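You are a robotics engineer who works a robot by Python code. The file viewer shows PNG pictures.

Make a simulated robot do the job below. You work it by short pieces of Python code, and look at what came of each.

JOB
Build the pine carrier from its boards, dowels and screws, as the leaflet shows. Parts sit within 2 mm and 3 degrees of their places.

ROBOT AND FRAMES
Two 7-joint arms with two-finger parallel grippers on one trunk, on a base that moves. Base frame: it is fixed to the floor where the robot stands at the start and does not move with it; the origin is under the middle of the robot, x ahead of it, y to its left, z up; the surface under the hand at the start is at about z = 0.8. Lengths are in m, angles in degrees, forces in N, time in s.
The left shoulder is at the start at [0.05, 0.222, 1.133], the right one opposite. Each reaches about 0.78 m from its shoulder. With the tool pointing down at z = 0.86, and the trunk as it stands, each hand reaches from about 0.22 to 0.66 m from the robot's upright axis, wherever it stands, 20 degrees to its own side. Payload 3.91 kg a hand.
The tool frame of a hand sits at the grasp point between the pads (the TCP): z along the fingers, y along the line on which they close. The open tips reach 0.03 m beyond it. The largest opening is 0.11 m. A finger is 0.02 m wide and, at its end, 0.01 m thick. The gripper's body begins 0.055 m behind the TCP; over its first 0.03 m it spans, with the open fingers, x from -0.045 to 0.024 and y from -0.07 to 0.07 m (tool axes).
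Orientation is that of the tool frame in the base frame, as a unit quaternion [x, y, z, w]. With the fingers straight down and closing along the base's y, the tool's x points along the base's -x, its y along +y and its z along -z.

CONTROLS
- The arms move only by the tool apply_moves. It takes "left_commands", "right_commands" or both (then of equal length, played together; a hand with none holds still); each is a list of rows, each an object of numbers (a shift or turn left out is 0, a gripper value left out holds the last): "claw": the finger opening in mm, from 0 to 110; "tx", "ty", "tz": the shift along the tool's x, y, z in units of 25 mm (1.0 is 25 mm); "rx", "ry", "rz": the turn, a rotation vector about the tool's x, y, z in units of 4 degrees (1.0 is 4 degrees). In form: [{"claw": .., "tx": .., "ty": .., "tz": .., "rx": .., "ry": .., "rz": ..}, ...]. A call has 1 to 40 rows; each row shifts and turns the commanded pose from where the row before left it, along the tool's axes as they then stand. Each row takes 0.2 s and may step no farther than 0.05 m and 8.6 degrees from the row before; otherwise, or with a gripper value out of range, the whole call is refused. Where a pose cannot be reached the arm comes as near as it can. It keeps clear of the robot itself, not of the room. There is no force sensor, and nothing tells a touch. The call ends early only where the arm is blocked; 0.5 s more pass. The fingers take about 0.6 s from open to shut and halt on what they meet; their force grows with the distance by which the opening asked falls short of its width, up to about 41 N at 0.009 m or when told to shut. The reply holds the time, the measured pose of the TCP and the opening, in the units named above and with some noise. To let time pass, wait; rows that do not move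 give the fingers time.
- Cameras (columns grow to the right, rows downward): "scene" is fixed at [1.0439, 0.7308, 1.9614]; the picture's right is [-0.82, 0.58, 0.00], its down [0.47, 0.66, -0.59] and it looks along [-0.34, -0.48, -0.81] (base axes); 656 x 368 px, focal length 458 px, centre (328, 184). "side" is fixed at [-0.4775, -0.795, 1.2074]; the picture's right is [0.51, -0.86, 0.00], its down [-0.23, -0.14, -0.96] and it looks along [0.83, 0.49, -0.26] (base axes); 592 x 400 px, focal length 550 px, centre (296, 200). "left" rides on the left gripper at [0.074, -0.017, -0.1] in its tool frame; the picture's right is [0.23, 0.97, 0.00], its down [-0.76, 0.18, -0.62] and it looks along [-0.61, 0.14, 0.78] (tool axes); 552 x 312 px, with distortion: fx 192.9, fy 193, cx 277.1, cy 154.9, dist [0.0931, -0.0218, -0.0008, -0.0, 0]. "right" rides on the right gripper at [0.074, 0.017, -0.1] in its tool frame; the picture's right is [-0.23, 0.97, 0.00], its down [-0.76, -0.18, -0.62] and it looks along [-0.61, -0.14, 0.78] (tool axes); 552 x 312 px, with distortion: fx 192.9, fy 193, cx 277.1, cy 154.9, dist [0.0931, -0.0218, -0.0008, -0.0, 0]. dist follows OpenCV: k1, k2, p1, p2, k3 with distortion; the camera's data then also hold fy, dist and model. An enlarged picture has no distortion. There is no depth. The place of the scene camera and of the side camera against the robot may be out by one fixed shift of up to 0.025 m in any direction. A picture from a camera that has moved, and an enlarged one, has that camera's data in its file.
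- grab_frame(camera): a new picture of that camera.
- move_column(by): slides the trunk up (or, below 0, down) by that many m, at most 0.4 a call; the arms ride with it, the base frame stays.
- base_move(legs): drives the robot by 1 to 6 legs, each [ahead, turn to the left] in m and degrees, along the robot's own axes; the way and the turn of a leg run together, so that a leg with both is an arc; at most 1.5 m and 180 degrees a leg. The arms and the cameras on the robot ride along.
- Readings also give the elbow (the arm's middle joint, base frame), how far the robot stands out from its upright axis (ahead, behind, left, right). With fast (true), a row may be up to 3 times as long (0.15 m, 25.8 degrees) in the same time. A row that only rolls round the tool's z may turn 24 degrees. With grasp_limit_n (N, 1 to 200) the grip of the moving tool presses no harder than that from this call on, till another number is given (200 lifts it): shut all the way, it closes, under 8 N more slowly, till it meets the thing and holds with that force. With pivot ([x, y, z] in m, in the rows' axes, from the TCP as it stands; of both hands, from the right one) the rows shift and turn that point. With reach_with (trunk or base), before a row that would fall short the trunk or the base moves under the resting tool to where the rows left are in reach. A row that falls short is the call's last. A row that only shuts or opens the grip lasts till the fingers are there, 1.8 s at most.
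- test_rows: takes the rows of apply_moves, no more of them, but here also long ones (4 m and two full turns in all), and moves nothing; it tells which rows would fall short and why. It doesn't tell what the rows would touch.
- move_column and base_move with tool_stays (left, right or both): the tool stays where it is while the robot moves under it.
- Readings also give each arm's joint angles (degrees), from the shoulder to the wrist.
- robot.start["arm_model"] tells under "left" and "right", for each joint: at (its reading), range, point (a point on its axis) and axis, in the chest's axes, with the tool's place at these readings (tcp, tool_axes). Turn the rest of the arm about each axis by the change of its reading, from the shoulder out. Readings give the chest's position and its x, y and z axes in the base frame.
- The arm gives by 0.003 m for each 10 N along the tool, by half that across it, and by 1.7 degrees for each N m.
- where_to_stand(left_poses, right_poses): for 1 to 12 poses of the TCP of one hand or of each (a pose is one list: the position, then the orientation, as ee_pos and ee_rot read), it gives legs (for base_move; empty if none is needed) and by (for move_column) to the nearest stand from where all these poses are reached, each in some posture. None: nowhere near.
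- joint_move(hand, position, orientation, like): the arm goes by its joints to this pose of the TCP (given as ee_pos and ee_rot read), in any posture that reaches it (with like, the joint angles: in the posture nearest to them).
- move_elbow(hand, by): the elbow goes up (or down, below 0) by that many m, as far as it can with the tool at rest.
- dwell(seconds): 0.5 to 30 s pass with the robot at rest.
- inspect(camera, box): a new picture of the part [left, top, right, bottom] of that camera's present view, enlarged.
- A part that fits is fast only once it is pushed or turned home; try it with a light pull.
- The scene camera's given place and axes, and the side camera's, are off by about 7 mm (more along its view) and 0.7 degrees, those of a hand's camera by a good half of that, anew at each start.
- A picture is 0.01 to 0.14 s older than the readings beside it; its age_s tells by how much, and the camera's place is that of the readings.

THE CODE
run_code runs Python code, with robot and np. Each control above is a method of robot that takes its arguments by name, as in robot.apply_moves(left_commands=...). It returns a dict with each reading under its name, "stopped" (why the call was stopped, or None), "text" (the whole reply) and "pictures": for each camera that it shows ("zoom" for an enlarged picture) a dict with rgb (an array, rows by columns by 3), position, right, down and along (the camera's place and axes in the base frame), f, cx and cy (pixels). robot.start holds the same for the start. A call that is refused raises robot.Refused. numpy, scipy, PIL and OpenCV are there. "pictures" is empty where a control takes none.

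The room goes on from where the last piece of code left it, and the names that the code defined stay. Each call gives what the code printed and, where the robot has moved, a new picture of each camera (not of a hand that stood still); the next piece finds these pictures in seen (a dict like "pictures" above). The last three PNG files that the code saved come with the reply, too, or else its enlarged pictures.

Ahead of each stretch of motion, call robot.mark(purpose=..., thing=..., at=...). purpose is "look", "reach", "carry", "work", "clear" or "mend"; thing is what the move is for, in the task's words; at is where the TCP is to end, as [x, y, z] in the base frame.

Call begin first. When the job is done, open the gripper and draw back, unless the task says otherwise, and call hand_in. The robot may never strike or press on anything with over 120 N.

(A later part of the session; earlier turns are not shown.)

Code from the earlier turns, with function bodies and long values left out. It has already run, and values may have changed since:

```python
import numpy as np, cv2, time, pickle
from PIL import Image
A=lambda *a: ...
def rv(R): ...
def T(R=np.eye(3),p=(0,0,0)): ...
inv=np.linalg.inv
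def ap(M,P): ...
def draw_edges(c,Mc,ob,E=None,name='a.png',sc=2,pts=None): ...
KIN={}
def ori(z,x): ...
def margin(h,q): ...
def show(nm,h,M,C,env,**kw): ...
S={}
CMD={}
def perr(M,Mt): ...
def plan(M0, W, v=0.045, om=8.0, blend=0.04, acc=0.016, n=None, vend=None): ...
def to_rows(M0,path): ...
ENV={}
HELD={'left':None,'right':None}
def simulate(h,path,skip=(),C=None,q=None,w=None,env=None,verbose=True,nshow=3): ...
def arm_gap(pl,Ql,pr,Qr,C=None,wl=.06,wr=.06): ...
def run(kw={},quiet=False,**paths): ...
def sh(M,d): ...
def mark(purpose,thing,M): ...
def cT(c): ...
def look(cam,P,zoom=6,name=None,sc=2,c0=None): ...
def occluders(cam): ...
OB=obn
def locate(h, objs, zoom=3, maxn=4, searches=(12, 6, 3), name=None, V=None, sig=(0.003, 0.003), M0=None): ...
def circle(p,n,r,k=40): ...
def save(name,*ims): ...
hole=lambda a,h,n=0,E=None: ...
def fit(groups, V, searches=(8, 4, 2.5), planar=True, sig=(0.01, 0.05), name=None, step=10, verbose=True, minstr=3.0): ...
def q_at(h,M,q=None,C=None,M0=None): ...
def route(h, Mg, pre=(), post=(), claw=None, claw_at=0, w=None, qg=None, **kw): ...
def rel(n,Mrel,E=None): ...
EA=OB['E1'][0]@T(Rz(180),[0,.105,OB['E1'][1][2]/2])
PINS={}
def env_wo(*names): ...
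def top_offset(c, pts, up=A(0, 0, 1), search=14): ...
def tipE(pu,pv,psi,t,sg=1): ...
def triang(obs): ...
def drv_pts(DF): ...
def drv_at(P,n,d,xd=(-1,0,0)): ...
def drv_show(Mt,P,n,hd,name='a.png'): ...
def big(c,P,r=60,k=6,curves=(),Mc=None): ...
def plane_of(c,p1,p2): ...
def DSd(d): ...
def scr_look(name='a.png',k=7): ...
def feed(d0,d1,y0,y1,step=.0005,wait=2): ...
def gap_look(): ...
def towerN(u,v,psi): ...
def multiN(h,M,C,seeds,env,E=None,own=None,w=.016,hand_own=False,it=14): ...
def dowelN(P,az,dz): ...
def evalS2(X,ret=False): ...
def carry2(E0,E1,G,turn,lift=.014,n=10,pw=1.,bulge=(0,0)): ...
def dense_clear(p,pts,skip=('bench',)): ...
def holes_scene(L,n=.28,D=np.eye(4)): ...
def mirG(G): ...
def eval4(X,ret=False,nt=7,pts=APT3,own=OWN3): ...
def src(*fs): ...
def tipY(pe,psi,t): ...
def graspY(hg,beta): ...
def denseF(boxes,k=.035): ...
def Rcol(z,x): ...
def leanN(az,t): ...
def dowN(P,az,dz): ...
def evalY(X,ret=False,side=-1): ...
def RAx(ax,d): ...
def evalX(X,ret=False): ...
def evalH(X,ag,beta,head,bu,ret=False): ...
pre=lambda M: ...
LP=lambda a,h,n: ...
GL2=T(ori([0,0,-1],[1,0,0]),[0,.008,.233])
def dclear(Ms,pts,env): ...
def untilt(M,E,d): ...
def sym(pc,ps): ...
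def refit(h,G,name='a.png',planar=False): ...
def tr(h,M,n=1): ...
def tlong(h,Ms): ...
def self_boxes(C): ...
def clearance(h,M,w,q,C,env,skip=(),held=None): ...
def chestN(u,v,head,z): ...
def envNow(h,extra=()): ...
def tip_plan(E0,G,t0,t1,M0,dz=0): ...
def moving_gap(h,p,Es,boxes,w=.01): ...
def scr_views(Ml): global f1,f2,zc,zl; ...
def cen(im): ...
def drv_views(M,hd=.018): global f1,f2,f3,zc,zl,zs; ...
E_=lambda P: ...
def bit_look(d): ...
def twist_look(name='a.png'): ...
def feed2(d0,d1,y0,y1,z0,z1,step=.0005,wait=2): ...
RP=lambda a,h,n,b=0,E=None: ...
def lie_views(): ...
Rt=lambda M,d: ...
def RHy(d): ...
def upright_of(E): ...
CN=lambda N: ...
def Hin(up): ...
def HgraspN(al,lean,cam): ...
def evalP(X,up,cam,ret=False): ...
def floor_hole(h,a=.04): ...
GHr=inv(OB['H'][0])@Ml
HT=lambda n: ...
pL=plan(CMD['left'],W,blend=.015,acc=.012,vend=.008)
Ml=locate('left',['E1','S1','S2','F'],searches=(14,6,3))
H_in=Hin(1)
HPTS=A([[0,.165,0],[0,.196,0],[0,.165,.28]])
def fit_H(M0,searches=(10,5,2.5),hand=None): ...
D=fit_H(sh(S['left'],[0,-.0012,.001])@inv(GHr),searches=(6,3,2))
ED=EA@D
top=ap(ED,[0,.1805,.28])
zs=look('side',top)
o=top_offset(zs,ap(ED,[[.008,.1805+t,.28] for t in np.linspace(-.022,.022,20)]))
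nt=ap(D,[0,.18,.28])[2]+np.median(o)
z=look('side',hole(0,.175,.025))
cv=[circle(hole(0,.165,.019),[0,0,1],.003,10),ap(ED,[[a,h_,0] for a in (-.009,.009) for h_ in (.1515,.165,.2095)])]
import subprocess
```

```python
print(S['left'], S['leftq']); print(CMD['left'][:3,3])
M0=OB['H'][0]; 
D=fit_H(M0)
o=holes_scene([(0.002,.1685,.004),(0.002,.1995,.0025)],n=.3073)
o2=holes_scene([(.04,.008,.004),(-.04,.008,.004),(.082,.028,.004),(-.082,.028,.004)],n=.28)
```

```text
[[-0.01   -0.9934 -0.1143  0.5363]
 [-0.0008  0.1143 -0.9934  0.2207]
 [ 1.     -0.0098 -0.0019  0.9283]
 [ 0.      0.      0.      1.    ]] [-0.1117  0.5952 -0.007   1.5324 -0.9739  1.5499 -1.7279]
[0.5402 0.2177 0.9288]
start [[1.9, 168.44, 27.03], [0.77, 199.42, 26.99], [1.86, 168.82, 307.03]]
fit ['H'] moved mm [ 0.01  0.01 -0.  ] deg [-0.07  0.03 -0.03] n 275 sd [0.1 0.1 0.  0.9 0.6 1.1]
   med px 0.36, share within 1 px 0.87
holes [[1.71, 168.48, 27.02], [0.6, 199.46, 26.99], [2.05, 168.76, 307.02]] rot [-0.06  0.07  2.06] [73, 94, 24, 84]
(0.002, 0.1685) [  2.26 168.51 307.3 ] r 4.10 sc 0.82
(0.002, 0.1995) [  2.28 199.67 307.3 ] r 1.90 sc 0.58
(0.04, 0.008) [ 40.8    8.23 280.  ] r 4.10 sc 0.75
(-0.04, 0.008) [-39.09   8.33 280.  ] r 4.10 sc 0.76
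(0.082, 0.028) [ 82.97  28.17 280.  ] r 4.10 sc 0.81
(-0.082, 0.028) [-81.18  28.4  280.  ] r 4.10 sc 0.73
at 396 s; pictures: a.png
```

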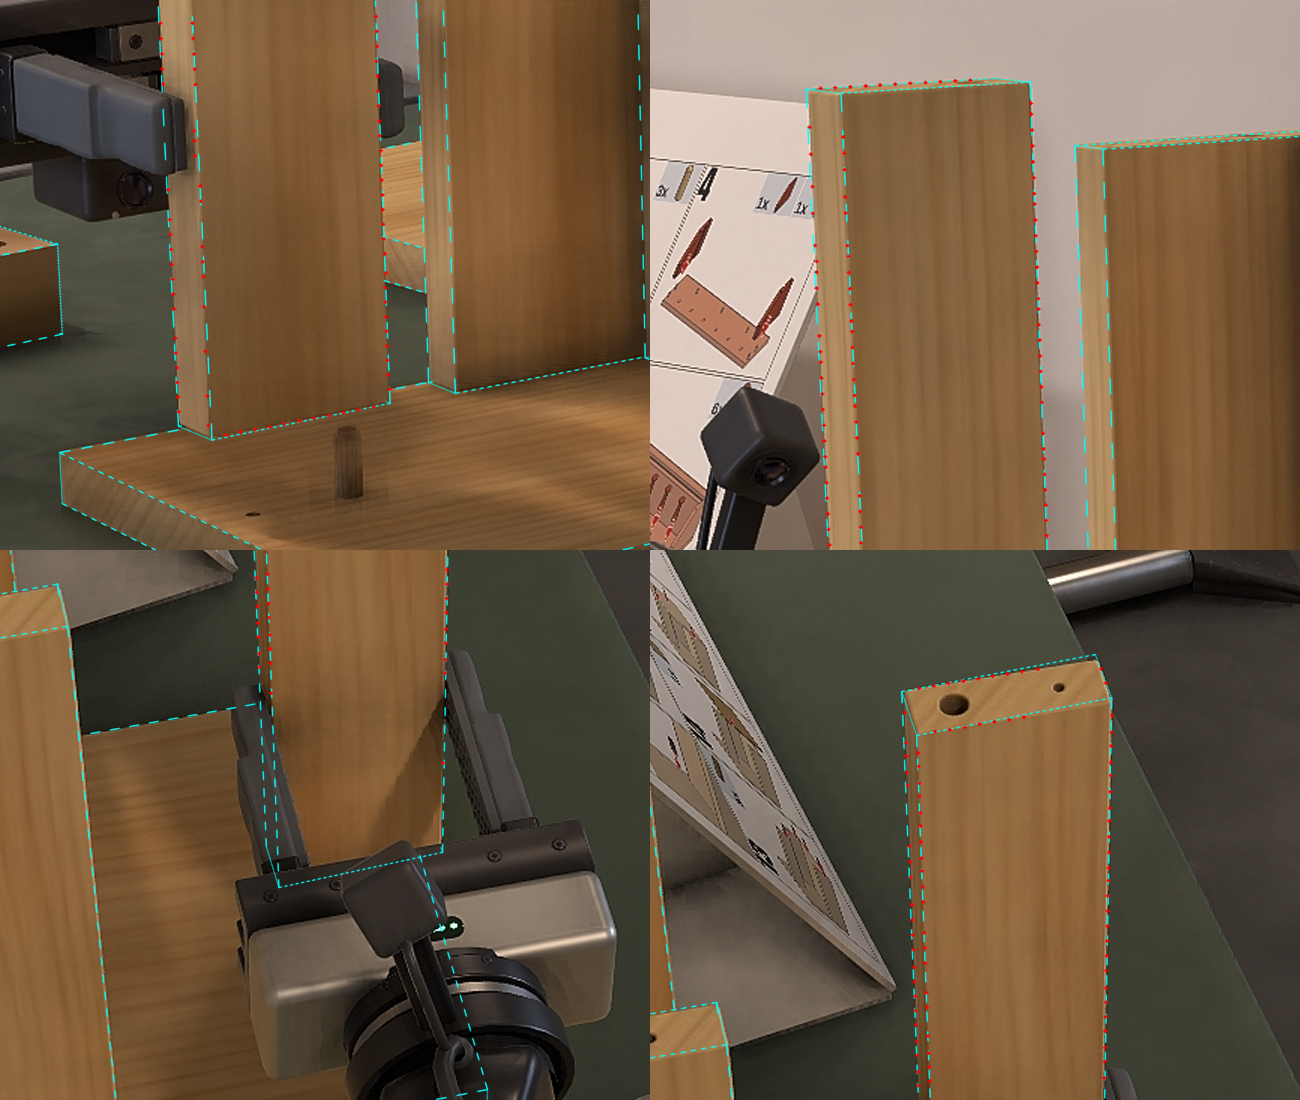

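View /workdir/lib4.py

```text
     1	
     2	S={}; CMD={}; LOG=[]
     3	def upd(r):
     4	    for h in ('left','right'):
     5	        if h+'_ee_pos' in r:
     6	            S[h]=BW@T(Rot.from_quat(r[h+'_ee_rot']).as_matrix(),r[h+'_ee_pos']); S[h+'w']=r[h+'_gripper_width']; S[h+'q']=np.radians(r[h+'_joint angles'])
     7	    if 'chest position' in r:
     8	        u_,s_,v_=np.linalg.svd(np.array(r['chest axes']).T); S['C']=BW@T(u_@v_,r['chest position']); S['clock']=r['clock']; S['trunk']=r['trunk travel left (down, up)']
     9	    for h in ('left','right'):
    10	        if h in r.get('pictures',{}): S[h+'pic']=r['pictures'][h]
    11	    LOG.append({k:v for k,v in r.items() if k!='pictures'})
    12	    if r.get('stopped'): print('STOPPED:',r['stopped'])
    13	    return r
    14	def perr(M,Mt): return (M[:3,3]-Mt[:3,3])*1e3, np.degrees(rv(M[:3,:3]@Mt[:3,:3].T))
    15	def status(hs=('left','right')):
    16	    for h in hs:
    17	        s=''
    18	        if h in CMD: e=perr(S[h],CMD[h]); s='err mm %s deg %s'%(e[0].round(1),e[1].round(2))
    19	        print(h,S[h][:3,3].round(4),'w %.1f'%(S[h+'w']*1e3),'q',np.degrees(S[h+'q']).round(),s)
    20	    print('chest',S['C'][:3,3].round(4),'head %.2f'%np.degrees(rv(S['C'][:3,:3]))[2],'t',S['clock'])
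    21	def plan(M0,W,v=0.045,om=8.0,blend=0.04,acc=0.016,n=None,vend=None):
    22	    # W: list of poses or (pose, claw mm); gives list of (pose, claw or None), corners rounded
    23	    Ms=[M0]+[w[0] if isinstance(w,tuple) else w for w in W]; cl=[w[1] if isinstance(w,tuple) else None for w in W]
    24	    k=v/np.radians(om); P=[];Q=[];I=[]; ds=0.001
    25	    for i in range(len(W)):
    26	        a,b=Ms[i],Ms[i+1]; r=rv(a[:3,:3].T@b[:3,:3]); L=max(np.linalg.norm(b[:3,3]-a[:3,3]),np.linalg.norm(r)*k,ds); m=int(np.ceil(L/ds))
    27	        t=np.arange(0 if i==0 else 1,m+1)[:,None]/m
    28	        P.append(a[:3,3]+(b[:3,3]-a[:3,3])*t); Q.append((Rot.from_matrix(a[:3,:3])*Rot.from_rotvec(r*t)).as_quat()); I+= [i]*len(t)
    29	    P=np.vstack(P); Q=np.vstack(Q)
    30	    for i in range(1,len(Q)):
    31	        if Q[i]@Q[i-1]<0: Q[i]=-Q[i]
    32	    hb=int(blend/ds)
    33	    if hb>0 and len(W)>1:
    34	        X=np.c_[P,Q]; cs=np.vstack([np.zeros(7),np.cumsum(X,0)]); i=np.arange(len(X)); hw=np.minimum(hb,np.minimum(i,len(X)-1-i))
    35	        X=(cs[i+hw+1]-cs[i-hw])/(2*hw+1)[:,None]; P=X[:,:3]; Q=X[:,3:]/np.linalg.norm(X[:,3:],axis=1)[:,None]
    36	    Rr=Rot.from_quat(Q); d=np.maximum(np.linalg.norm(np.diff(P,axis=0),axis=1),(Rr[:-1].inv()*Rr[1:]).magnitude()*k)+1e-9
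    37	    s=np.r_[0,np.cumsum(d)]; L=s[-1]
    38	    def prof(N):
    39	        i=np.arange(N); w=np.minimum(np.minimum((i+1)*acc,(N-i)*(vend or acc)),v); return w
    40	    N=1
    41	    while prof(N).sum()<L: N+=1
    42	    if n: N=max(N,n)
    43	    w=prof(N); ss=np.cumsum(w)/w.sum()*L; f=np.interp(ss,s,np.arange(len(s))); out=[]; sl=Slerp(np.arange(len(s)),Rr); done=-1
    44	    for j,fj in enumerate(f):
    45	        p=A([np.interp(fj,np.arange(len(s)),P[:,a]) for a in range(3)]); seg=I[min(int(np.ceil(fj-1e-9)),len(I)-1)]; c=None
    46	        for i in range(done+1,seg+1):
    47	            if cl[i] is not None: c=cl[i]
    48	        done=seg; out.append((T(sl(min(fj,len(s)-1)).as_matrix(),p),c))
    49	    out[-1]=(Ms[-1].copy(),out[-1][1])
    50	    return out
    51	def to_rows(M0,path):
    52	    rows=[]; M=M0
    53	    for Mn,c in path:
    54	        D=inv(M)@Mn; t=D[:3,3]/0.025; r=np.degrees(rv(D[:3,:3]))/4
    55	        row=dict(zip(('tx','ty','tz','rx','ry','rz'),[round(float(a),5) for a in np.r_[t,r]]))
    56	        if c is not None: row['claw']=float(c)
    57	        rows.append(row); M=Mn
    58	    return rows
    59	ENV={}; HELD={'left':None,'right':None}
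    60	def simulate(h,path,skip=(),C=None,q=None,w=None,env=None,verbose=True,nshow=3):
    61	    C=S['C'] if C is None else C; q=S[h+'q'] if q is None else q; w=S[h+'w'] if w is None else w; env=ENV if env is None else env
    62	    worst={}; Ci=inv(C); mm=(999,0,0); em=0; Qs=[]
    63	    for i,(M,c) in enumerate(path):
    64	        if c is not None: w=c/1e3
    65	        q,e=ik(h,Ci@M,q); em=max(em,e); Qs.append(q); mg=margin(h,q)
    66	        if mg.min()<mm[0]: mm=(round(mg.min()),int(mg.argmin())+1,i)
    67	        for d,a,b in clearance(h,M,w,q,C,env,skip,HELD[h])[:6]:
    68	            if (a,b) not in worst or d<worst[(a,b)][0]: worst[(a,b)]=(d,i)
    69	    L=sorted((v[0],k[0],k[1],v[1]) for k,v in worst.items())
    70	    if verbose: print(h,len(path),'rows; ik err %.1f mm; limit margin %s;'%(em*1e3,mm),'q end',np.degrees(q).round(),'clear',[(round(l[0]*1e3),)+l[1:] for l in L[:nshow]])
    71	    return Qs,L
    72	def arm_gap(pl,Ql,pr,Qr,C=None,wl=.06,wr=.06):
    73	    C=S['C'] if C is None else C; n=max(len(pl),len(pr)); b=(9,)
    74	    for i in range(n):
    75	        X=[]
    76	        for h,p,Q,w in (('left',pl,Ql,wl),('right',pr,Qr,wr)):
    77	            j=min(i,len(p)-1); a,r,nm=hand_pts(h,w); a2,r2,n2=arm_pts(h,Q[j],C); X.append((np.vstack([ap(p[j][0],a),a2]),np.r_[r,r2],nm+n2))
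    78	        D=np.linalg.norm(X[0][0][:,None]-X[1][0][None],axis=2)-X[0][1][:,None]-X[1][1][None]; k=np.unravel_index(D.argmin(),D.shape)
    79	        if D[k]<b[0]: b=(round(float(D[k]),3),X[0][2][k[0]],X[1][2][k[1]],i)
    80	    return b
    81	def _rows(paths):
    82	    n=max(len(p) for p in paths.values()); R={}
    83	    for h,p in paths.items():
    84	        r=to_rows(CMD[h],p); R[h+'_commands']=r+[{'tx':0.0}]*(n-len(r))
    85	    return R,n
    86	def check(skip=(),nshow=3,**paths):
    87	    Q={h:simulate(h,p,skip,nshow=nshow)[0] for h,p in paths.items()}; P=dict(paths)
    88	    for h in ('left','right'):
    89	        if h not in P: P[h]=[(S[h],None)]; Q[h]=[S[h+'q']]
    90	    print('arm gap',arm_gap(P['left'],Q['left'],P['right'],Q['right']))
    91	    R,n=_rows(paths); t=robot.test_rows(**{k:v[:40] for k,v in R.items()}); print('test_rows:',t['text'][:400],'(first 40 of %d)'%n if n>40 else '')
    92	def run(kw={},quiet=False,**paths):
    93	    R,n=_rows(paths)
    94	    for i in range(0,n,40):
    95	        r=upd(robot.apply_moves(**{k:v[i:i+40] for k,v in R.items()},**kw))
    96	        extra=[k for k in r if k not in robot.start]
    97	        for k in extra: print(k,':',r[k])
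    98	        if r['stopped']:
    99	            for h in paths: CMD[h]=S[h].copy()
   100	            break
   101	        for h,p in paths.items(): CMD[h]=p[min(i+40,len(p))-1][0].copy()
   102	    if not quiet: status(tuple(paths))
   103	    return r
   104	def hold(M,c=None,n=1): return [(M.copy(),c)]+[(M.copy(),None)]*(n-1)
   105	def sh(M,d): N=M.copy(); N[:3,3]+=A(d); return N
   106	def rot_about(M,R,p): p=A(p); return T(R,p-R@p)@M
   107	def mark(purpose,thing,M): robot.mark(purpose=purpose,thing=thing,at=[round(float(a),4) for a in ap(WB,M[:3,3])])
   108	def pose7(M): Mb=WB@M; return [float(a) for a in Mb[:3,3]],[float(a) for a in Rot.from_matrix(Mb[:3,:3]).as_quat()]
   109	def cT(c): return BW@Tcam0(c)@T6(CC[c['cam']])
   110	FULL={'scene':(656,368),'side':(592,400),'left':(552,312),'right':(552,312)}
   111	def full(cam):
   112	    if cam in ('scene','side'): c=dict(robot.start['pictures'][cam])
   113	    else: c=dict(robot.grab_frame(camera=cam)['pictures'][cam])
   114	    c['cam']=cam; return c
   115	def look(cam,P,zoom=6,name=None,sc=2,c0=None):
   116	    c0=c0 or full(cam); uv=projT(cT(c0),c0,P).mean(0); W_,H_=FULL[cam]; w,h=W_/zoom,H_/zoom
   117	    x=np.clip(uv[0]-w/2,0,W_-w); y=np.clip(uv[1]-h/2,0,H_-h)
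   118	    z=dict(insp(cam,[x,y,x+w,y+h],name,sc)); z['cam']=cam; z['t']=S['clock']; return z
   119	
```

View /workdir/lib3.py

```text
     1	
     2	AM=robot.start['arm_model']
     3	def _skew(a): return np.array([[0,-a[2],a[1]],[a[2],0,-a[0]],[-a[1],a[0],0]])
     4	KIN={}
     5	for h in ('left','right'):
     6	    m=AM[h]; ax=np.array([unit(a) for a in m['axis']]); Rt=np.array(m['tool_axes']).T; u_,s_,v_=np.linalg.svd(Rt)
     7	    KIN[h]=dict(q0=np.radians(m['at']),lim=np.radians(m['range']),p=A(m['point']),a=ax,K=[_skew(a) for a in ax],K2=[_skew(a)@_skew(a) for a in ax],T0=T(u_@v_,m['tcp']))
     8	def fk(h,q):
     9	    k=KIN[h]; R=np.eye(3); t=np.zeros(3); P=np.zeros((7,3)); Ax=np.zeros((7,3))
    10	    for i in range(7):
    11	        P[i]=R@k['p'][i]+t; Ax[i]=R@k['a'][i]; d=q[i]-k['q0'][i]
    12	        Ri=np.eye(3)+np.sin(d)*k['K'][i]+(1-np.cos(d))*k['K2'][i]
    13	        t=t+R@(k['p'][i]-Ri@k['p'][i]); R=R@Ri
    14	    return T(R@k['T0'][:3,:3],R@k['T0'][:3,3]+t),P,Ax
    15	def _rv(R):
    16	    c=np.clip((np.trace(R)-1)/2,-1,1); a=np.arccos(c); w=A(R[2,1]-R[1,2],R[0,2]-R[2,0],R[1,0]-R[0,1])
    17	    if a>3.0: return rv(R)
    18	    return w*(0.5 if a<1e-6 else a/(2*np.sin(a)))
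    19	def jac(M,P,Ax): return np.vstack([np.cross(Ax,M[:3,3]-P).T,Ax.T*0.25])
    20	def ik(h,Mt,q,it=40,null=None):
    21	    lim=KIN[h]['lim']; q=q.copy()
    22	    for n in range(it):
    23	        M,P,Ax=fk(h,q); e=np.r_[Mt[:3,3]-M[:3,3],_rv(Mt[:3,:3]@M[:3,:3].T)*0.25]; en=np.linalg.norm(e)
    24	        if en<2e-5 and n>0: break
    25	        J=jac(M,P,Ax); w=np.ones(7)
    26	        for _ in range(3):
    27	            Jw=J*w; dq=w*(Jw.T@np.linalg.solve(Jw@Jw.T+np.eye(6)*(1e-5+0.05*en**2),e))
    28	            bad=((q+dq<lim[:,0])|(q+dq>lim[:,1]))&(w>0)
    29	            if not bad.any(): break
    30	            w[bad]=0
    31	        mx=np.abs(dq).max()
    32	        if mx>0.4: dq*=0.4/mx
    33	        q=np.clip(q+dq,lim[:,0],lim[:,1])
    34	    return q,en
    35	def chestT(u,v,head,z): return T(Rz(head),[u,v,z])
    36	def ori(z,x):
    37	    z=unit(z); x=A(x); x=unit(x-z*(x@z)); return np.c_[x,np.cross(z,x),z]
    38	def azel(az,el): a,e=np.radians(az),np.radians(el); return A(np.cos(a)*np.cos(e),np.sin(a)*np.cos(e),np.sin(e))
    39	def _boxpts(x,y,z,n=(2,2,2)):
    40	    g=np.meshgrid(np.linspace(*x,n[0]),np.linspace(*y,n[1]),np.linspace(*z,n[2])); return np.c_[g[0].ravel(),g[1].ravel(),g[2].ravel()]
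    41	def hand_pts(h,w):
    42	    s=-1 if h=='left' else 1; L=[];R=[];N=[]
    43	    def add(p,r,n): p=np.atleast_2d(p); L.append(p); R.extend([r]*len(p)); N.extend([n]*len(p))
    44	    add(_boxpts((-.025,.025),(-.07,.07),(-.105,-.055),(3,8,3)),0,'body')
    45	    add(_boxpts((-.055,-.025),(-.018,.018),(-.11,-.07),(2,3,3)),0,'box'); add(_boxpts((-.046,-.025),(-.012,.012),(-.07,-.055)),0,'box')
    46	    add([[.082,s*.02,-.117]],.023,'cam'); add([[.055,s*.013,-.125]],.012,'cam')
    47	    add([[0,0,-.12],[0,0,-.15]],.041,'flange')
    48	    for sg in (-1,1):
    49	        add(_boxpts((-.01,.01),(sg*w/2,sg*(w/2+.01)),(.008,.03),(3,2,4)),0,'tip')
    50	        add(_boxpts((-.011,.011),(sg*w/2,sg*(w/2+.017)),(-.055,.006),(2,2,6)),0,'finger')
    51	    return np.vstack(L),A(R),N
    52	def arm_pts(h,q,C):
    53	    M,P,Ax=fk(h,q); t=np.linspace(0,1,7)[:,None]
    54	    ua=P[1]+(P[3]-P[1])*t[2:-1]; fa=P[3]+(P[5]-P[3])*t[1:-1]
    55	    return ap(C,np.vstack([ua,P[3],fa,P[5]])),A([.055]*4+[.065]+[.047]*5+[.052]),['upper']*4+['elbow']+['fore']*5+['wrist']
    56	def sdf(box,P):
    57	    M,d=box; q=np.abs((P-M[:3,3])@M[:3,:3])-A(d)/2
    58	    return np.linalg.norm(np.maximum(q,0),axis=1)+np.minimum(q.max(1),0)
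    59	def aabb(x,y,z): return (T(p=[np.mean(x),np.mean(y),np.mean(z)]),A(x[1]-x[0],y[1]-y[0],z[1]-z[0]))
    60	FIX={'bench':aabb((.398,.957),(-.586,1.8),(.70,.80)),'wall':aabb((.985,1.2),(-2,2),(0,2.5)),
    61	 'sheet':(T(Ry(30),[.618,-.15,.934]),A(.006,.424,.302)),'gusset':(T(Ry(30),[.66,-.15,.885]),A(.09,.31,.2)),'plate':aabb((.54,.733),(-.364,.058),(.8,.803)),
    62	 'holder':aabb((.845,.915),(.07,.26),(.8,.869)),'yellow':aabb((.862,.896),(.19,.224),(.869,.998)),'driver':aabb((.856,.904),(.104,.144),(.869,1.028)),
    63	 'block':aabb((.447,.627),(.446,.536),(.8,.831)),'pins':aabb((.457,.617),(.456,.526),(.83,.846)),'neigh':aabb((.45,.95),(.74,1.4),(.8,.95))}
    64	def self_boxes(C):
    65	    return {'chest':(C@T(p=[0.01,0,0.0]),A(.19,.30,.19)),'head':(C@T(p=[0,0,.25]),A(.2,.2,.3)),'waist':(C@T(p=[0,0,-.2]),A(.14,.14,.25)),'pelvis':(C@T(p=[-.05,0,-.39]),A(.2,.33,.18)),'thigh':(C@T(Ry(-25),[.05,0,-.58]),A(.12,.36,.35))}
    66	def clearance(h,M,w,q,C,env,skip=(),held=None):
    67	    out=[]; p,r,n=hand_pts(h,w); p=ap(M,p)
    68	    if held is not None: p=np.vstack([p,ap(M,held)]); r=np.r_[r,np.zeros(len(held))]; n=n+['held']*len(held)
    69	    if q is not None:
    70	        p2,r2,n2=arm_pts(h,q,C); p=np.vstack([p,p2]); r=np.r_[r,r2]; n=n+n2
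    71	    n=np.array(n); E=dict(env); E.update(self_boxes(C))
    72	    for k,b in E.items():
    73	        if k in skip: continue
    74	        d=sdf(b,p)-r
    75	        for s in skip:
    76	            if isinstance(s,tuple) and s[1] in (k,'*'): d[n==s[0]]=9
    77	        if k in ('chest','head','waist'): d[n=='upper']=9
    78	        i=np.argmin(d); out.append((round(float(d[i]),4),str(n[i]),k))
    79	    return sorted(out)
    80	def margin(h,q): lim=KIN[h]['lim']; return np.degrees(np.minimum(q-lim[:,0],lim[:,1]-q))
    81	def ik_all(h,M,C,n=24,seed=0):
    82	    rng=np.random.default_rng(seed); lim=KIN[h]['lim']; Mt=inv(C)@M; S=[]
    83	    for i in range(n):
    84	        q=lim[:,0]+(lim[:,1]-lim[:,0])*rng.uniform(.1,.9,7); q[1]=np.radians(rng.uniform(0,75)); q[0]=np.radians(rng.uniform(0,120))
    85	        q,e=ik(h,Mt,q,60)
    86	        if e<3e-4: S.append(q)
    87	    return S
    88	def best(h,M,C,env,w=.02,skip=(),k=2,n=24,held=None):
    89	    out=[]
    90	    for q in ik_all(h,M,C,n):
    91	        if q[1]>np.radians(80): continue
    92	        cl=[c for c in clearance(h,M,w,q,C,env,skip+(('tip','*'),('finger','*')),held)]
    93	        out.append((min(margin(h,q).min()/500,.05,cl[0][0])+1e-5*margin(h,q).min(),np.degrees(q).round(),cl[0],ap(C,fk(h,q)[1][3]).round(2)))
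    94	    out.sort(key=lambda a:-a[0]); return out[:k]
    95	def show(nm,h,M,C,env,**kw):
    96	    b=best(h,M,C,env,**kw); print(nm,h,'NONE' if not b else '')
    97	    for s,q,c,e in b: print('    %.3f'%s,q,c,'elbow',e)
    98	def tipT(R,tip,s=0.0): return T(R,A(tip)-R[:,2]*(0.03-s))
    99	
```

View /workdir/lib9.py

```text
     1	
     2	def fkN(h,Q):
     3	    k=KIN[h]; N=len(Q); R=np.tile(np.eye(3),(N,1,1)); t=np.zeros((N,3)); P=np.zeros((N,7,3)); Ax=np.zeros((N,7,3))
     4	    for i in range(7):
     5	        P[:,i]=R@k['p'][i]+t; Ax[:,i]=R@k['a'][i]; d=(Q[:,i]-k['q0'][i])[:,None,None]
     6	        Ri=np.eye(3)+np.sin(d)*k['K'][i]+(1-np.cos(d))*k['K2'][i]
     7	        t=t+np.einsum('nij,nj->ni',R,k['p'][i]-Ri@k['p'][i]); R=R@Ri
     8	    return R@k['T0'][:3,:3],R@k['T0'][:3,3]+t,P,Ax
     9	def other_boxes(h,M=None,q=None,w=None):
    10	    o='right' if h=='left' else 'left'; keep=(S[o],S[o+'q'])
    11	    if M is not None: S[o],S[o+'q']=M,q
    12	    B=grip_boxes(o,S[o],w)+arm_boxes(o); S[o],S[o+'q']=keep
    13	    return {'other%d'%i:b for i,b in enumerate(B)}
    14	def lite_pts(h,w):
    15	    s=-1 if h=='left' else 1; L=[];R=[]
    16	    def add(p,r): p=np.atleast_2d(p); L.append(p); R.extend([r]*len(p))
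    17	    add(_boxpts((-.015,.015),(-.06,.06),(-.095,-.065),(2,4,2)),.011); add([[-.038,0,-.092],[-.033,0,-.068]],.02); add([[.082,s*.02,-.117]],.023); add([[0,0,-.135]],.042)
    18	    for sg in (-1,1):
    19	        add([[a,sg*(w/2+.005),.025] for a in (-.005,.005)],.006); add([[0,sg*(w/2+.008),b] for b in (0,-.03)],.012)
    20	    return np.vstack(L),A(R)
    21	def optpath(h,q0,Mg,qg=None,w=.06,mg=.03,N=14,C=None,env=None,held=None,level=None,via=None,skip=(),lm=12,null=1.0,other=None,nfev=60,wrot=.12):
    22	    # joint path from q0 to the pose Mg; level=(tool vector, max tilt deg, bench vector); via={fraction:position}
    23	    C=S['C'] if C is None else C; E={k:v for k,v in (ENV if env is None else env).items() if k not in skip}; E.update(other_boxes(h) if other is None else other); SB=self_boxes(C)
    24	    hp,hr=lite_pts(h,w); held=HELD[h] if held is None else held
    25	    if held is not None: hp=np.vstack([hp,held]); hr=np.r_[hr,np.zeros(len(held))]
    26	    lim=KIN[h]['lim']; Mc=inv(C)@Mg; Rc,tc=C[:3,:3],C[:3,3]; ar=A([.055,.055,.065,.047,.047,.047,.047,.052]); rad=np.r_[hr,ar]; nh=len(hp)
    27	    def dist(R,t,P):
    28	        X=np.concatenate([np.einsum('nij,kj->nki',R,hp)+t[:,None],np.stack([P[:,1]+(P[:,3]-P[:,1])*f for f in (.5,.75,1)]+[P[:,3]+(P[:,5]-P[:,3])*f for f in (.2,.4,.6,.8,1)],1)],1)@Rc.T+tc
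    29	        F=X.reshape(-1,3); d=np.min([sdf(b,F) for b in E.values()],0).reshape(len(R),-1); ds=np.min([sdf(b,F) for b in SB.values()],0).reshape(len(R),-1)+.008; ds[:,nh:nh+2]=9
    30	        return np.minimum(d,ds)-rad,X
    31	    if qg is None: qg=[q for q in ik_all(h,Mg,C,30)]
    32	    elif np.ndim(qg)==1: qg=[ik(h,Mc,np.radians(qg),60)[0]]
    33	    if not len(qg): print('no goal posture'); return None
    34	    grp={}
    35	    for q in qg:
    36	        key=(q[5]>0,q[1]>np.pi/2,round((q[6]+q[4]*np.cos(q[5]))/2.5)); c=np.linalg.norm(q-q0)+3*max(0,q[1]-1.35)+3*max(0,-q[1])
    37	        if key not in grp or c<grp[key][0]: grp[key]=(c,q)
    38	    cands=[q for c,q in sorted(grp.values(),key=lambda a:a[0])][:4]; out=[]
    39	    for qg in cands:
    40	        R,t,P,_=fkN(h,np.array([q0,qg])); d0,X0=dist(R,t,P); d0[1,nh:]=mg
    41	        def f(x):
    42	            Q=np.vstack([q0,x.reshape(N,7)]); Qm=(Q[1:]+Q[:-1])/2; R,t,P,Ax=fkN(h,np.vstack([Q,Qm])); d,X=dist(R,t,P)
    43	            need=np.minimum(mg,np.minimum(d0[0]+.45*np.linalg.norm(X-X0[0],axis=2),d0[1]+.45*np.linalg.norm(X-X0[1],axis=2))); pen=np.maximum(need-d,0)*12
    44	            J=np.concatenate([np.cross(Ax[N+1:],t[N+1:,None]-P[N+1:]),Ax[N+1:]*.25],2); nv=np.linalg.svd(J)[0][:,:,6]; dq=np.diff(Q,axis=0); nul=nv*(nv*dq).sum(1)[:,None]
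    45	            r=[pen[1:N+1],pen[N+1:],np.diff(t[:N+1],axis=0),(R[1:N+1]-R[:N]).reshape(N,9)*wrot,dq*.07,nul*null,np.maximum(Q[1:,1:2]-np.radians(72),0)*.25,np.maximum(np.radians(lm)-np.minimum(Q[1:]-lim[:,0],lim[:,1]-Q[1:]),0)*1.5]
    46	            if level is not None:
    47	                v=(R[1:N+1]@A(level[0]))@Rc.T; r.append(np.maximum(np.arccos(np.clip(v@A(level[2]),-1,1))-np.radians(level[1]),0)[:,None]*2)
    48	            g=np.zeros((N,6)); g[-1]=np.r_[t[N]-Mc[:3,3],_rv(R[N]@Mc[:3,:3].T)*.25]*30
    49	            for fr,pv in (via or {}).items(): i=int(round(fr*N)); g[i-1,:3]=(t[i]@Rc.T+tc-A(pv))*2
    50	            return np.concatenate(r+[g],1).ravel()
    51	        x=(q0+(qg-q0)*np.linspace(0,1,N+1)[1:,None]).ravel(); m=len(f(x))//N; sp=np.zeros((N*m,N*7),bool)
    52	        for i in range(N): sp[i*m:(i+1)*m,max(0,i-1)*7:(i+1)*7]=True
    53	        def jacf(x):
    54	            f0=f(x); J=np.zeros(sp.shape)
    55	            for par in range(2):
    56	                for j in range(7):
    57	                    cols=np.arange(par,N,2)*7+j; xx=x.copy(); xx[cols]+=1e-5; df=(f(xx)-f0)/1e-5
    58	                    for c in cols: J[sp[:,c],c]=df[sp[:,c]]
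    59	            return J,f0
    60	        lam=1e-2
    61	        for it in range(nfev):
    62	            J,f0=jacf(x); k=np.abs(J).any(1); J=J[k]; H=J.T@J; g=J.T@f0[k]; c0=f0@f0
    63	            for _ in range(8):
    64	                xn=x-np.linalg.solve(H+lam*np.eye(len(x)),g); fn=f(xn)
    65	                if fn@fn<c0: lam=max(lam/3,1e-5); x=xn; break
    66	                lam*=5
    67	            else: break
    68	            if c0-fn@fn<1e-4*c0 and it>8: break
    69	        fn=f(x); Q=np.vstack([q0,x.reshape(N,7)]); out.append((fn@fn,Q))
    70	    out.sort(key=lambda a:a[0]); c,Q=out[0]; R,t,P,_=fkN(h,Q)
    71	    print('optpath',h,'costs',[round(float(o[0]),3) for o in out],'len %.2f'%np.linalg.norm(np.diff(t,axis=0),axis=1).sum(),'q end',np.degrees(Q[-1]).round())
    72	    S[h+'optq']=Q[-1]
    73	    return [C@T(R[i],t[i]) for i in range(1,N)]+[Mg.copy()]
    74	def q_at(h,M,q=None,C=None,M0=None):
    75	    C=S['C'] if C is None else C; q=S[h+'q'] if q is None else q; M0=C@fk(h,q)[0]
    76	    for Mi,_ in plan(M0,[M]): q=ik(h,inv(C)@Mi,q)[0]
    77	    return q
    78	def route(h,Mg,pre=(),post=(),claw=None,claw_at=0,w=None,qg=None,**kw):
    79	    # waypoints: pre, an optimised way to Mg, post
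    80	    q=S[h+'q']
    81	    for m in pre: q=q_at(h,m[0] if isinstance(m,tuple) else m,q,kw.get('C'))
    82	    w=w if w is not None else max(S[h+'w'],(claw or 0)/1e3)
    83	    W=optpath(h,q,Mg,qg,w=w,**kw)
    84	    if claw is not None: W[claw_at]=(W[claw_at],claw)
    85	    return list(pre)+W+list(post)
    86	
```

```python
dE=lambda a,h,n: EA[:3,:3]@A(a,h,n)
M1=sh(CMD['left'],dE(-.0012,-.0031,-.0058))
mark('carry','handle',M1)
L0_=S['left'].copy()
run(left=plan(CMD['left'],[M1],v=.004,acc=.003))
print('moved',(EA[:3,:3].T@(S['left']-L0_)[:3,3]*1e3).round(2))
M0=sh(OB['H'][0],(S['left']-L0_)[:3,3])
D=fit_H(M0)
nb=ap(D,HPTS)[0,2]
o=holes_scene([(0.001,.165,.004),(0.001,.196,.002)],n=.2803+nb)
```

```text
left joints allow a turn about the tool's z of : [80.0, -300.0]
left [0.5394 0.2179 0.9217] w 57.9 q [  -6.   34.   -1.   86.  -56.   89. -100.] err mm [-3.7  1.7 -1.3] deg [ 0.06 -0.14 -0.11]
chest [0.1772 0.0581 1.2337] head -8.60 t 397.2
moved [-2.36 -3.46 -6.6 ]
start [[-0.65, 165.02, 20.42], [-1.77, 196.0, 20.39], [-0.31, 165.3, 300.42]]
fit ['H'] moved mm [-0.43  1.18  0.51] deg [ 0.06 -0.   -0.02] n 267 sd [0.1 0.1 0.1 0.9 0.6 1.1]
   med px 0.33, share within 1 px 0.88
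holes [[0.61, 165.59, 20.93], [-0.5, 196.57, 20.91], [0.66, 165.85, 300.93]] rot [-0.05  0.01  2.04] [73, 89, 27, 78]
(0.001, 0.165) [  1.03 165.59 301.23] r 4.05 sc 0.75
(0.001, 0.196) [  1.09 196.43 301.23] r 1.50 sc 0.86
at 397 s; pictures: scene, left, side, a.png
```

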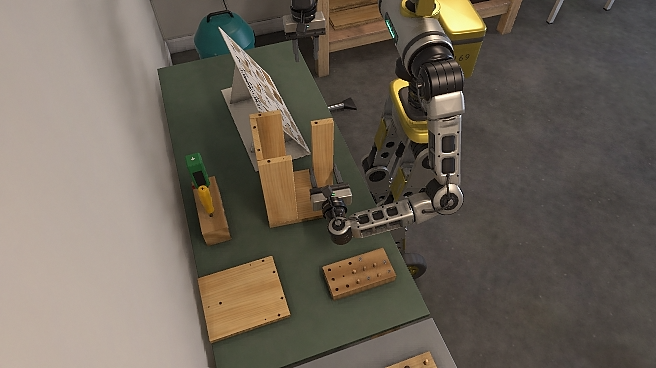

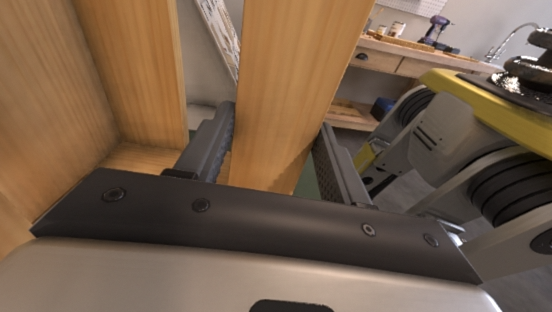

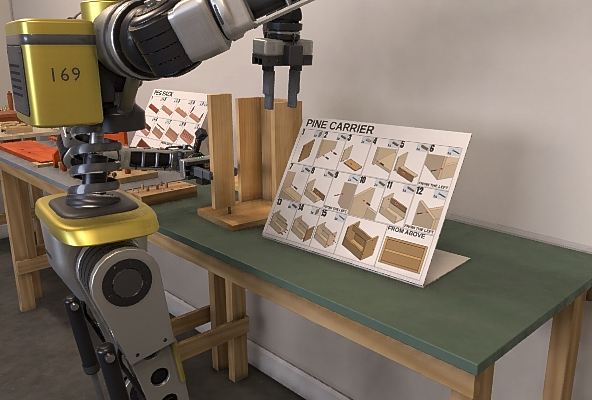

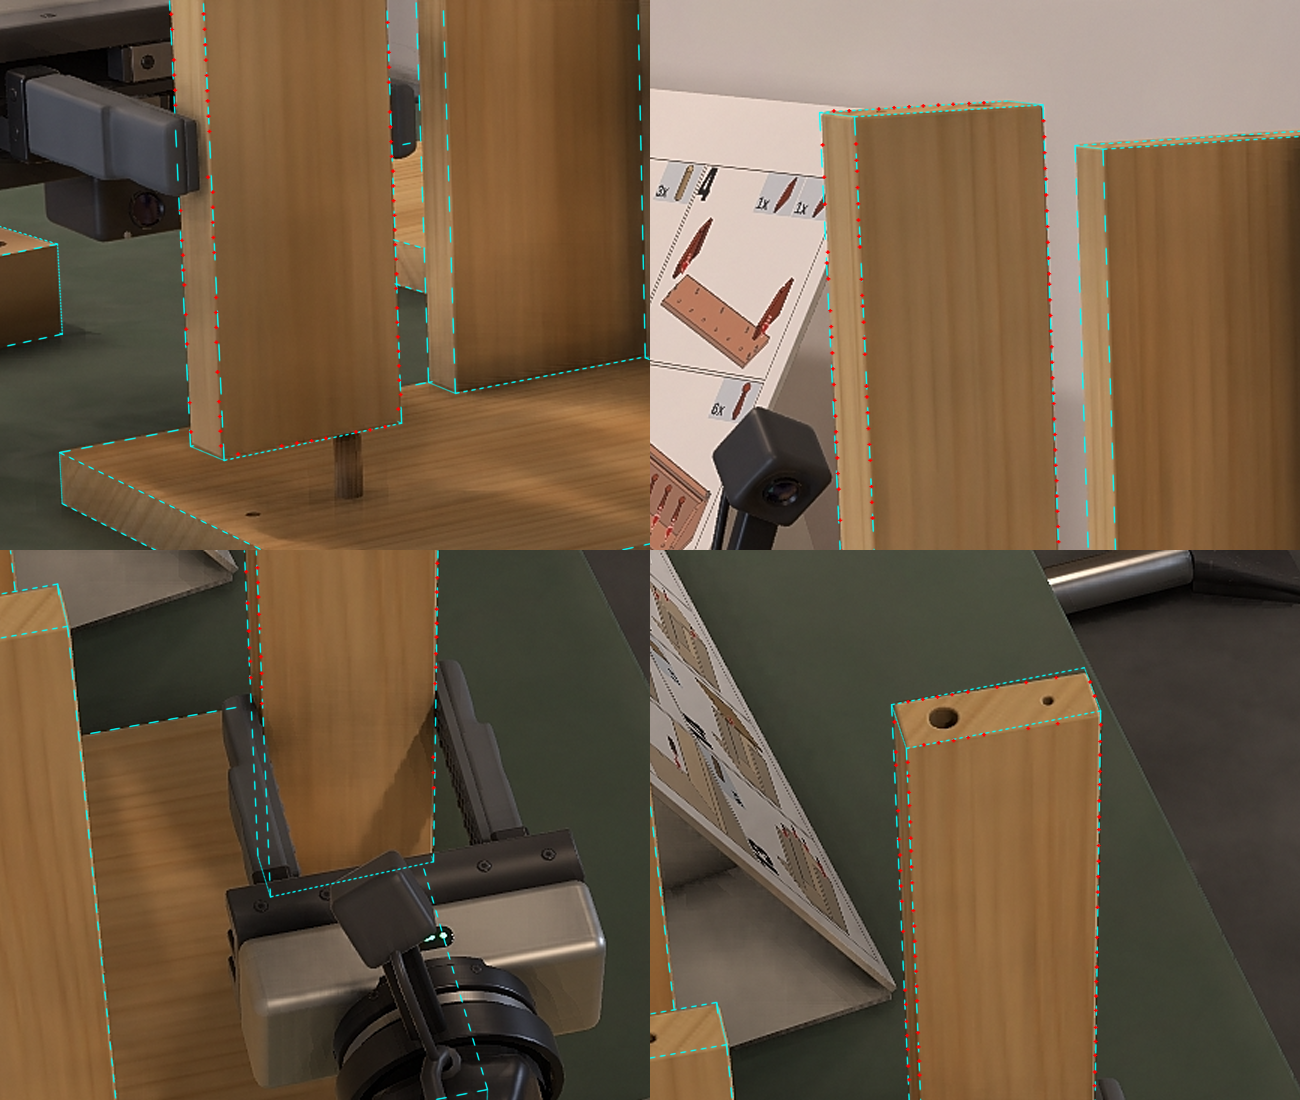

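```python
M2=sh(CMD['left'],dE(-.0001,-.0002,-.015))
mark('work','handle',M2)
L0_=S['left'].copy(); MH1=CMD['left'].copy()
run(left=plan(CMD['left'],[M2],v=.004,acc=.003))
print('moved',(EA[:3,:3].T@(S['left']-L0_)[:3,3]*1e3).round(2))
M0=sh(OB['H'][0],(S['left']-L0_)[:3,3])
D=fit_H(M0)
nb=ap(D,HPTS)[0,2]
o=holes_scene([(0.001,.165,.004),(0.001,.196,.002)],n=.2803+nb)
```

```text
left joints allow a turn about the tool's z of : [70.0, -310.0]
left [0.5392 0.2187 0.9119] w 57.9 q [  -4.   33.   -2.   83.  -56.   90. -102.] err mm [-4.1  2.6  3.9] deg [-0.59  0.1  -0.41]
chest [0.1759 0.0577 1.2353] head -8.59 t 398.6
moved [ 0.74  0.3  -9.8 ]
start [[1.35, 165.9, 11.13], [0.24, 196.88, 11.11], [1.4, 166.16, 291.13]]
fit ['H'] moved mm [ 0.29 -0.24 -0.08] deg [-0.21  0.04 -0.1 ] n 266 sd [0.1 0.1 0.1 0.9 0.6 1.1]
   med px 0.34, share within 1 px 0.83
holes [[0.58, 165.63, 11.05], [-0.47, 196.61, 11.03], [1.7, 165.79, 291.04]] rot [-0.03  0.23  1.94] [73, 88, 30, 75]
(0.001, 0.165) [  1.97 165.49 291.35] r 4.10 sc 0.84
(0.001, 0.196) [  2.18 196.4  291.35] r 1.40 sc 0.70
at 399 s; pictures: scene, left, side, a.png
```

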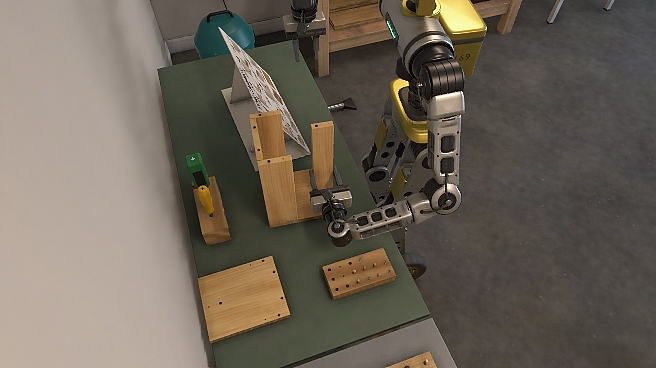

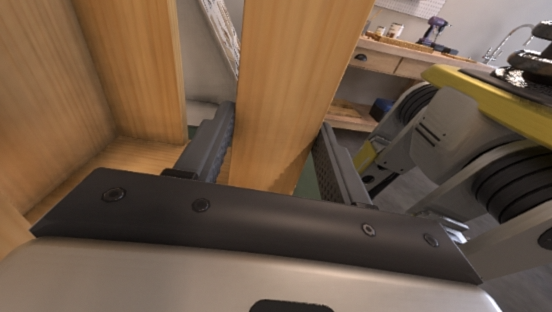

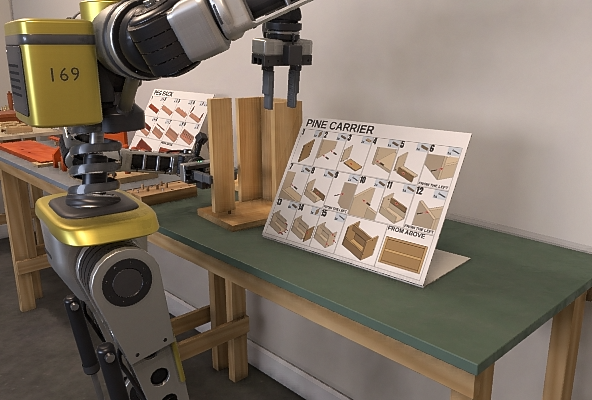

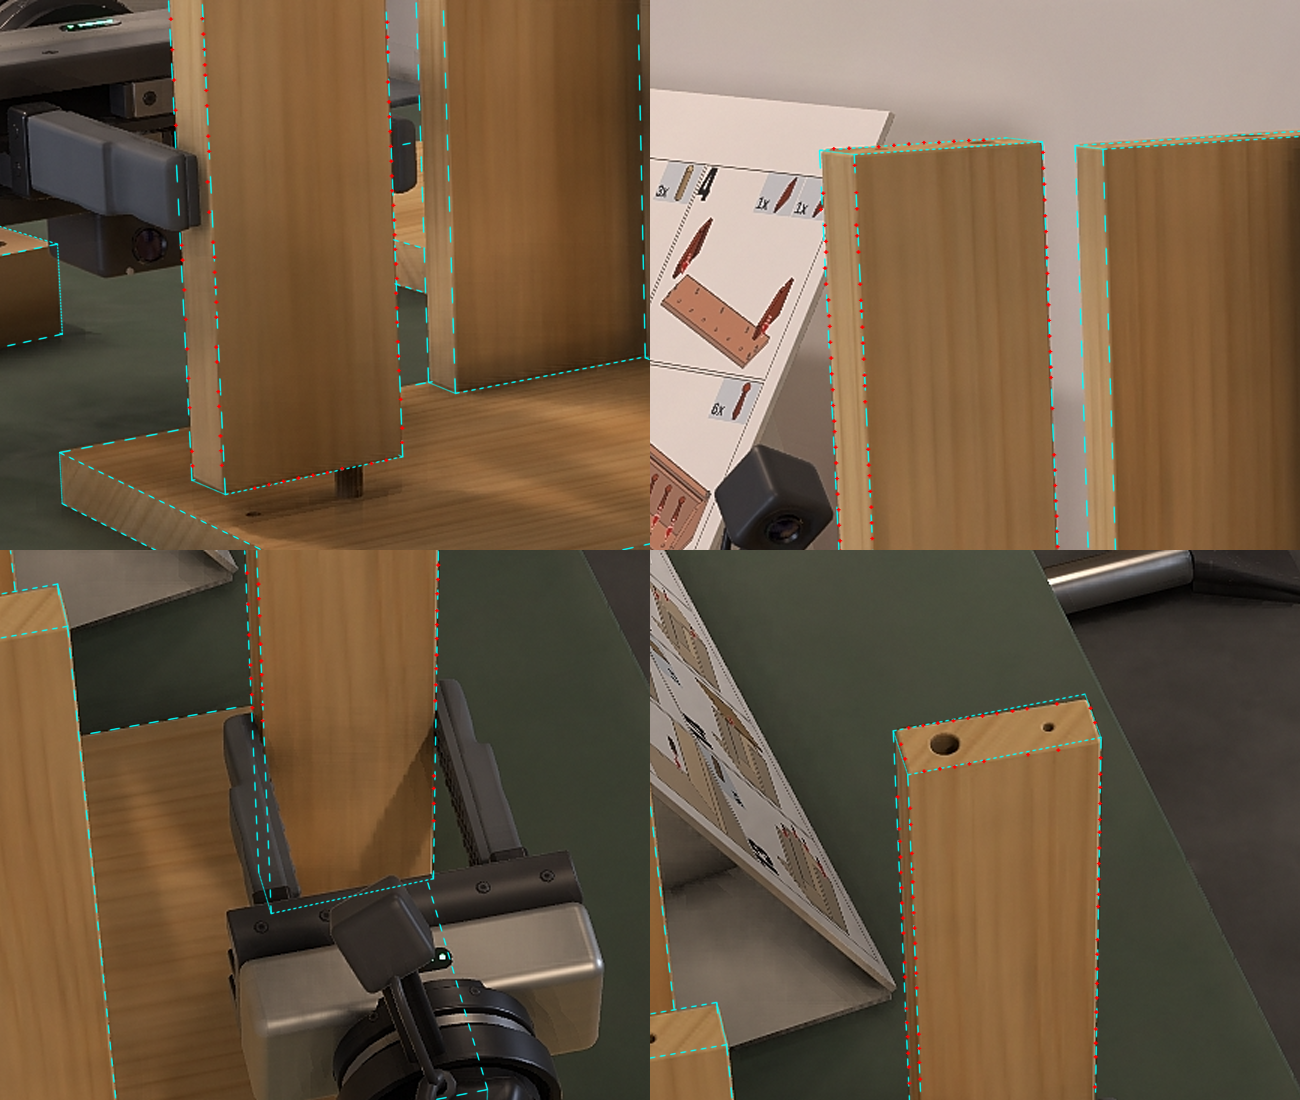

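```python
Hnow=EA@T(p=[0,0,.011])@H_in; OB['H']=(Hnow,OB['H'][1])
HELD['left']=None; ENV['H']=OB['H']
print(list(ENV)); print(PINS.keys())
PH=LP(0,.168,.325)
show('press','left',LP(0,.168,.21),S['C'],env_wo('H'),w=.1,k=5,n=60)
show('hover','left',PH,S['C'],ENV,w=.1,k=5,n=60)
show('pinch','left',EA@GL2,S['C'],env_wo('F'),w=.03,k=5,n=60)
ME=sh(CMD['left'],[0,0,.004]); MR=sh(ME,dE(.045,0,.004))
W=route('left',PH,pre=[MR],w=.1)
p=plan(ME,W,blend=.02); simulate('left',p,w=.1,nshow=5)
print(np.array([m[:3,3] for m,c in p]).round(3)[::2])
```

```text
['bench', 'wall', 'sheet', 'gusset', 'plate', 'holder', 'yellow', 'block', 'pins', 'neigh', 'E2', 'E1', 'F', 'S1', 'S2', 'driver', 'd3', 'H']
dict_keys(['d3'])
press left 
    0.037 [ 77.  54. -80. 126.  84. -94. -17.] (0.051, 'body', 'S1') elbow [0.48 0.47 1.2 ]
    0.037 [ 114.   49. -122.  126.   95.  -70.  -17.] (0.051, 'body', 'S1') elbow [0.48 0.45 1.31]
    0.037 [ 79.  54. -82. 126.  84. -93. -17.] (0.051, 'body', 'S1') elbow [0.48 0.47 1.2 ]
    0.037 [ 107.   52. -114.  126.   93.  -75.  -16.] (0.051, 'body', 'S1') elbow [0.48 0.46 1.29]
    0.037 [ 91.  54. -95. 126.  88. -86. -16.] (0.051, 'body', 'S1') elbow [0.48 0.47 1.24]
hover left 
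    0.043 [ 138.   47. -125.  123.  118.  -77.  -26.] (0.089, 'body', 'H') elbow [0.44 0.45 1.39]
    0.043 [ 116.   53. -100.  123.  109.  -91.  -19.] (0.089, 'body', 'H') elbow [0.47 0.47 1.32]
    0.042 [111.  53. -94. 123. 108. -94. -18.] (0.089, 'body', 'H') elbow [0.47 0.47 1.3 ]
    0.037 [ 140.   46. -128.  123.  -61.   75.  153.] (0.089, 'body', 'H') elbow [0.44 0.45 1.4 ]
    0.036 [ 138.   47. -126.  123.  -62.   76.  154.] (0.089, 'body', 'H') elbow [0.44 0.45 1.39]
pinch left 
    0.030 [ 104.   36. -111.   84.  -77.   79.  137.] (0.0293, 'box', 'S1') elbow [0.53 0.39 1.29]
    0.030 [ 109.   34. -119.   84.  -72.   74.  136.] (0.0293, 'box', 'S1') elbow [0.52 0.38 1.31]
    0.030 [ 94.  37. -96.  84.  94. -87. -41.] (0.0293, 'box', 'S1') elbow [0.53 0.4  1.25]
    0.030 [ 92.  38. -92.  84.  92. -89. -41.] (0.0293, 'box', 'S1') elbow [0.53 0.4  1.24]
    0.030 [ 89.  38. -89.  84.  89. -91. -41.] (0.0293, 'box', 'S1') elbow [0.53 0.4  1.23]
optpath left costs [0.079, 0.08, 0.119] len 0.45 q end [ 95.  52. -76. 122. -77. 103. 164.]
left 31 rows; ik err 0.0 mm; limit margin (7, 7, 30); q end [ 93.  52. -73. 123. -78. 105. 165.] clear [(9, 'tip', 'H', 30), (24, 'body', 'S2', 0), (24, 'wrist', 'pins', 0), (28, 'finger', 'S2', 1), (34, 'wrist', 'block', 0)]
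[[0.545 0.232 0.913]
 [0.535 0.263 0.967]
 [0.534 0.259 1.055]
 [0.551 0.237 1.135]
 [0.571 0.196 1.17 ]
 [0.582 0.172 1.189]
 [0.586 0.159 1.2  ]
 [0.586 0.151 1.206]
 [0.584 0.147 1.209]
 [0.579 0.146 1.209]
 [0.574 0.148 1.204]
 [0.568 0.152 1.196]
 [0.562 0.158 1.186]
 [0.557 0.167 1.171]
 [0.552 0.182 1.151]
 [0.55  0.19  1.14 ]]
at 399 s; pictures: none, as the robot has not moved
```

```python
LPm=lambda a,h,n,E=None:(EA if E is None else E)@T(ori([0,0,-1],[-1,0,0]),[a,h,n])
PH=LPm(0,.168,.33)
W=route('left',PH,pre=[MR],w=.1)
p=plan(ME,W,blend=.02); Q,L=simulate('left',p,w=.1,nshow=5)
print(np.array([m[:3,3] for m,c in p]).round(3)[::2]); print(np.degrees(Q).round()[::3])
print('gap',arm_gap(p,Q,[(S['right'],None)],[S['rightq']],wl=.1))
q=Q[-1]
ET3=tipE(.515,.060,261.6,0,-1)
for nm,M in (('press',LPm(0,.168,.21)),('over',LPm(0,.008,.33)),('pinch',LPm(0,.008,.233)),('tip place',LPm(0,.008,.233,ET3))):
    q=q_at('left',M,q); print(nm,M[:3,3].round(3),np.degrees(q).round(),margin('left',q).min().round(),clearance('left',M,.03,q,S['C'],env_wo('H','F','S1','S2','E1'))[:2],arm_gap([(M,None)],[q],[(S['right'],None)],[S['rightq']]))
print(np.degrees(KIN['left']['lim']).round().tolist())
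```

```text
optpath left costs [0.062, 0.099, 0.138] len 0.62 q end [ 94.  52. -73. 122. -77. 105. -15.]
left 21 rows; ik err 0.0 mm; limit margin (5, 6, 20); q end [ 87.  50. -65. 122. -79. 110. -14.] clear [(12, 'tip', 'H', 20), (24, 'body', 'S2', 0), (24, 'wrist', 'pins', 0), (28, 'finger', 'S2', 1), (34, 'wrist', 'block', 0)]
[[0.545 0.232 0.913]
 [0.535 0.264 0.969]
 [0.534 0.259 1.058]
 [0.537 0.232 1.142]
 [0.531 0.177 1.213]
 [0.525 0.112 1.257]
 [0.521 0.082 1.262]
 [0.522 0.072 1.249]
 [0.528 0.085 1.221]
 [0.54  0.15  1.171]
 [0.55  0.19  1.145]]
[[  -4.   34.   -1.   81.  -56.   92. -102.]
 [ -13.   43.   12.  101.  -49.   87.  -90.]
 [  -3.   57.   14.  118.  -45.   77.  -68.]
 [  48.   59.  -21.  121.  -48.   73.  -42.]
 [  79.   43.  -43.  115.  -61.   86.  -15.]
 [  92.   36.  -55.  114.  -69.   99.   -2.]
 [  90.   44.  -63.  123.  -77.  108.   -5.]]
gap (0.045, 'cam', 'cam', 17)
press [0.55  0.19  1.025] [ 72.  53. -74. 126. -98.  97. -17.] 18.0 [(0.1298, 'cam', 'sheet'), (0.1612, 'tip', 'd3')] (0.123, 'cam', 'cam', 0)
over [0.709 0.171 1.145] [ 90.  34. -71.  81. -93. 109. -42.] 6.0 [(0.1329, 'tip', 'sheet'), (0.1522, 'tip', 'driver')] (0.176, 'cam', 'cam', 0)
pinch [0.709 0.171 1.048] [ 80.  37. -74.  84. -99.  99. -42.] 16.0 [(0.095, 'cam', 'sheet'), (0.1101, 'body', 'driver')] (0.187, 'wrist', 'cam', 0)
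tip place [0.52  0.15  1.048] [ 75.  45. -73. 129. -94. 101.  -8.] 14.0 [(0.1219, 'body', 'sheet'), (0.1515, 'body', 'chest')] (0.075, 'cam', 'cam', 0)
[[-66.0, 170.0], [-23.0, 147.0], [-147.0, 147.0], [2.0, 144.0], [-164.0, 164.0], [-115.0, 115.0], [-172.0, 172.0]]
at 399 s; pictures: none, as the robot has not moved
```

```python
def PP(a,h,n,b): # pitch b: 0 horizontal (-a), 90 down
    z=A(-np.cos(np.radians(b)),0,-np.sin(np.radians(b))); return EA@T(ori(z,[-np.sin(np.radians(b)),0,np.cos(np.radians(b))]),[a,h,n])
print(ap(inv(EA),CMD['left'][:3,3]), perr(PP(*ap(inv(EA),CMD['left'][:3,3]),0),CMD['left']))
W=[MR,PP(.062,.175,.18,15),PP(.055,.17,.29,50),PP(.025,.168,.33,78),LPm(0,.168,.325)]
p=plan(ME,W,blend=.03); Q,L=simulate('left',p,w=.1,nshow=5); print(np.degrees(Q).round()[::2])
print('gap',arm_gap(p,Q,[(S['right'],None)],[S['rightq']],wl=.1))
t=robot.test_rows(left_commands=to_rows(CMD['left'],[(ME,None)]+p+plan(W[-1],[LPm(0,.168,.21)])));print({k:v for k,v in t.items() if k!='pictures'})
```

```text
[0.0256 0.1773 0.0926] (array([-0.,  0.,  0.]), array([ 0.0105,  0.4324, -0.111 ]))
left 14 rows; ik err 0.0 mm; limit margin (2, 6, 13); q end [ 82.  49. -60. 123. -81. 113. -14.] clear [(9, 'tip', 'H', 13), (20, 'finger', 'S2', 6), (21, 'body', 'S2', 4), (24, 'wrist', 'pins', 0), (34, 'wrist', 'block', 0)]
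[[  -4.   34.   -1.   81.  -56.   92. -102.]
 [  -7.   44.    4.   96.  -56.   87.  -90.]
 [  -5.   56.    6.  111.  -62.   81.  -72.]
 [   9.   67.   -0.  119.  -66.   82.  -56.]
 [  37.   66.  -18.  123.  -73.   94.  -39.]
 [  58.   55.  -31.  124.  -80.  111.  -25.]
 [  81.   52.  -59.  123.  -80.  111.  -16.]]
gap (0.076, 'cam', 'cam', 13)
{'stopped': None, 'text': 'every row is in reach', 'every row is in reach': ''}
at 399 s; pictures: scene, side
```

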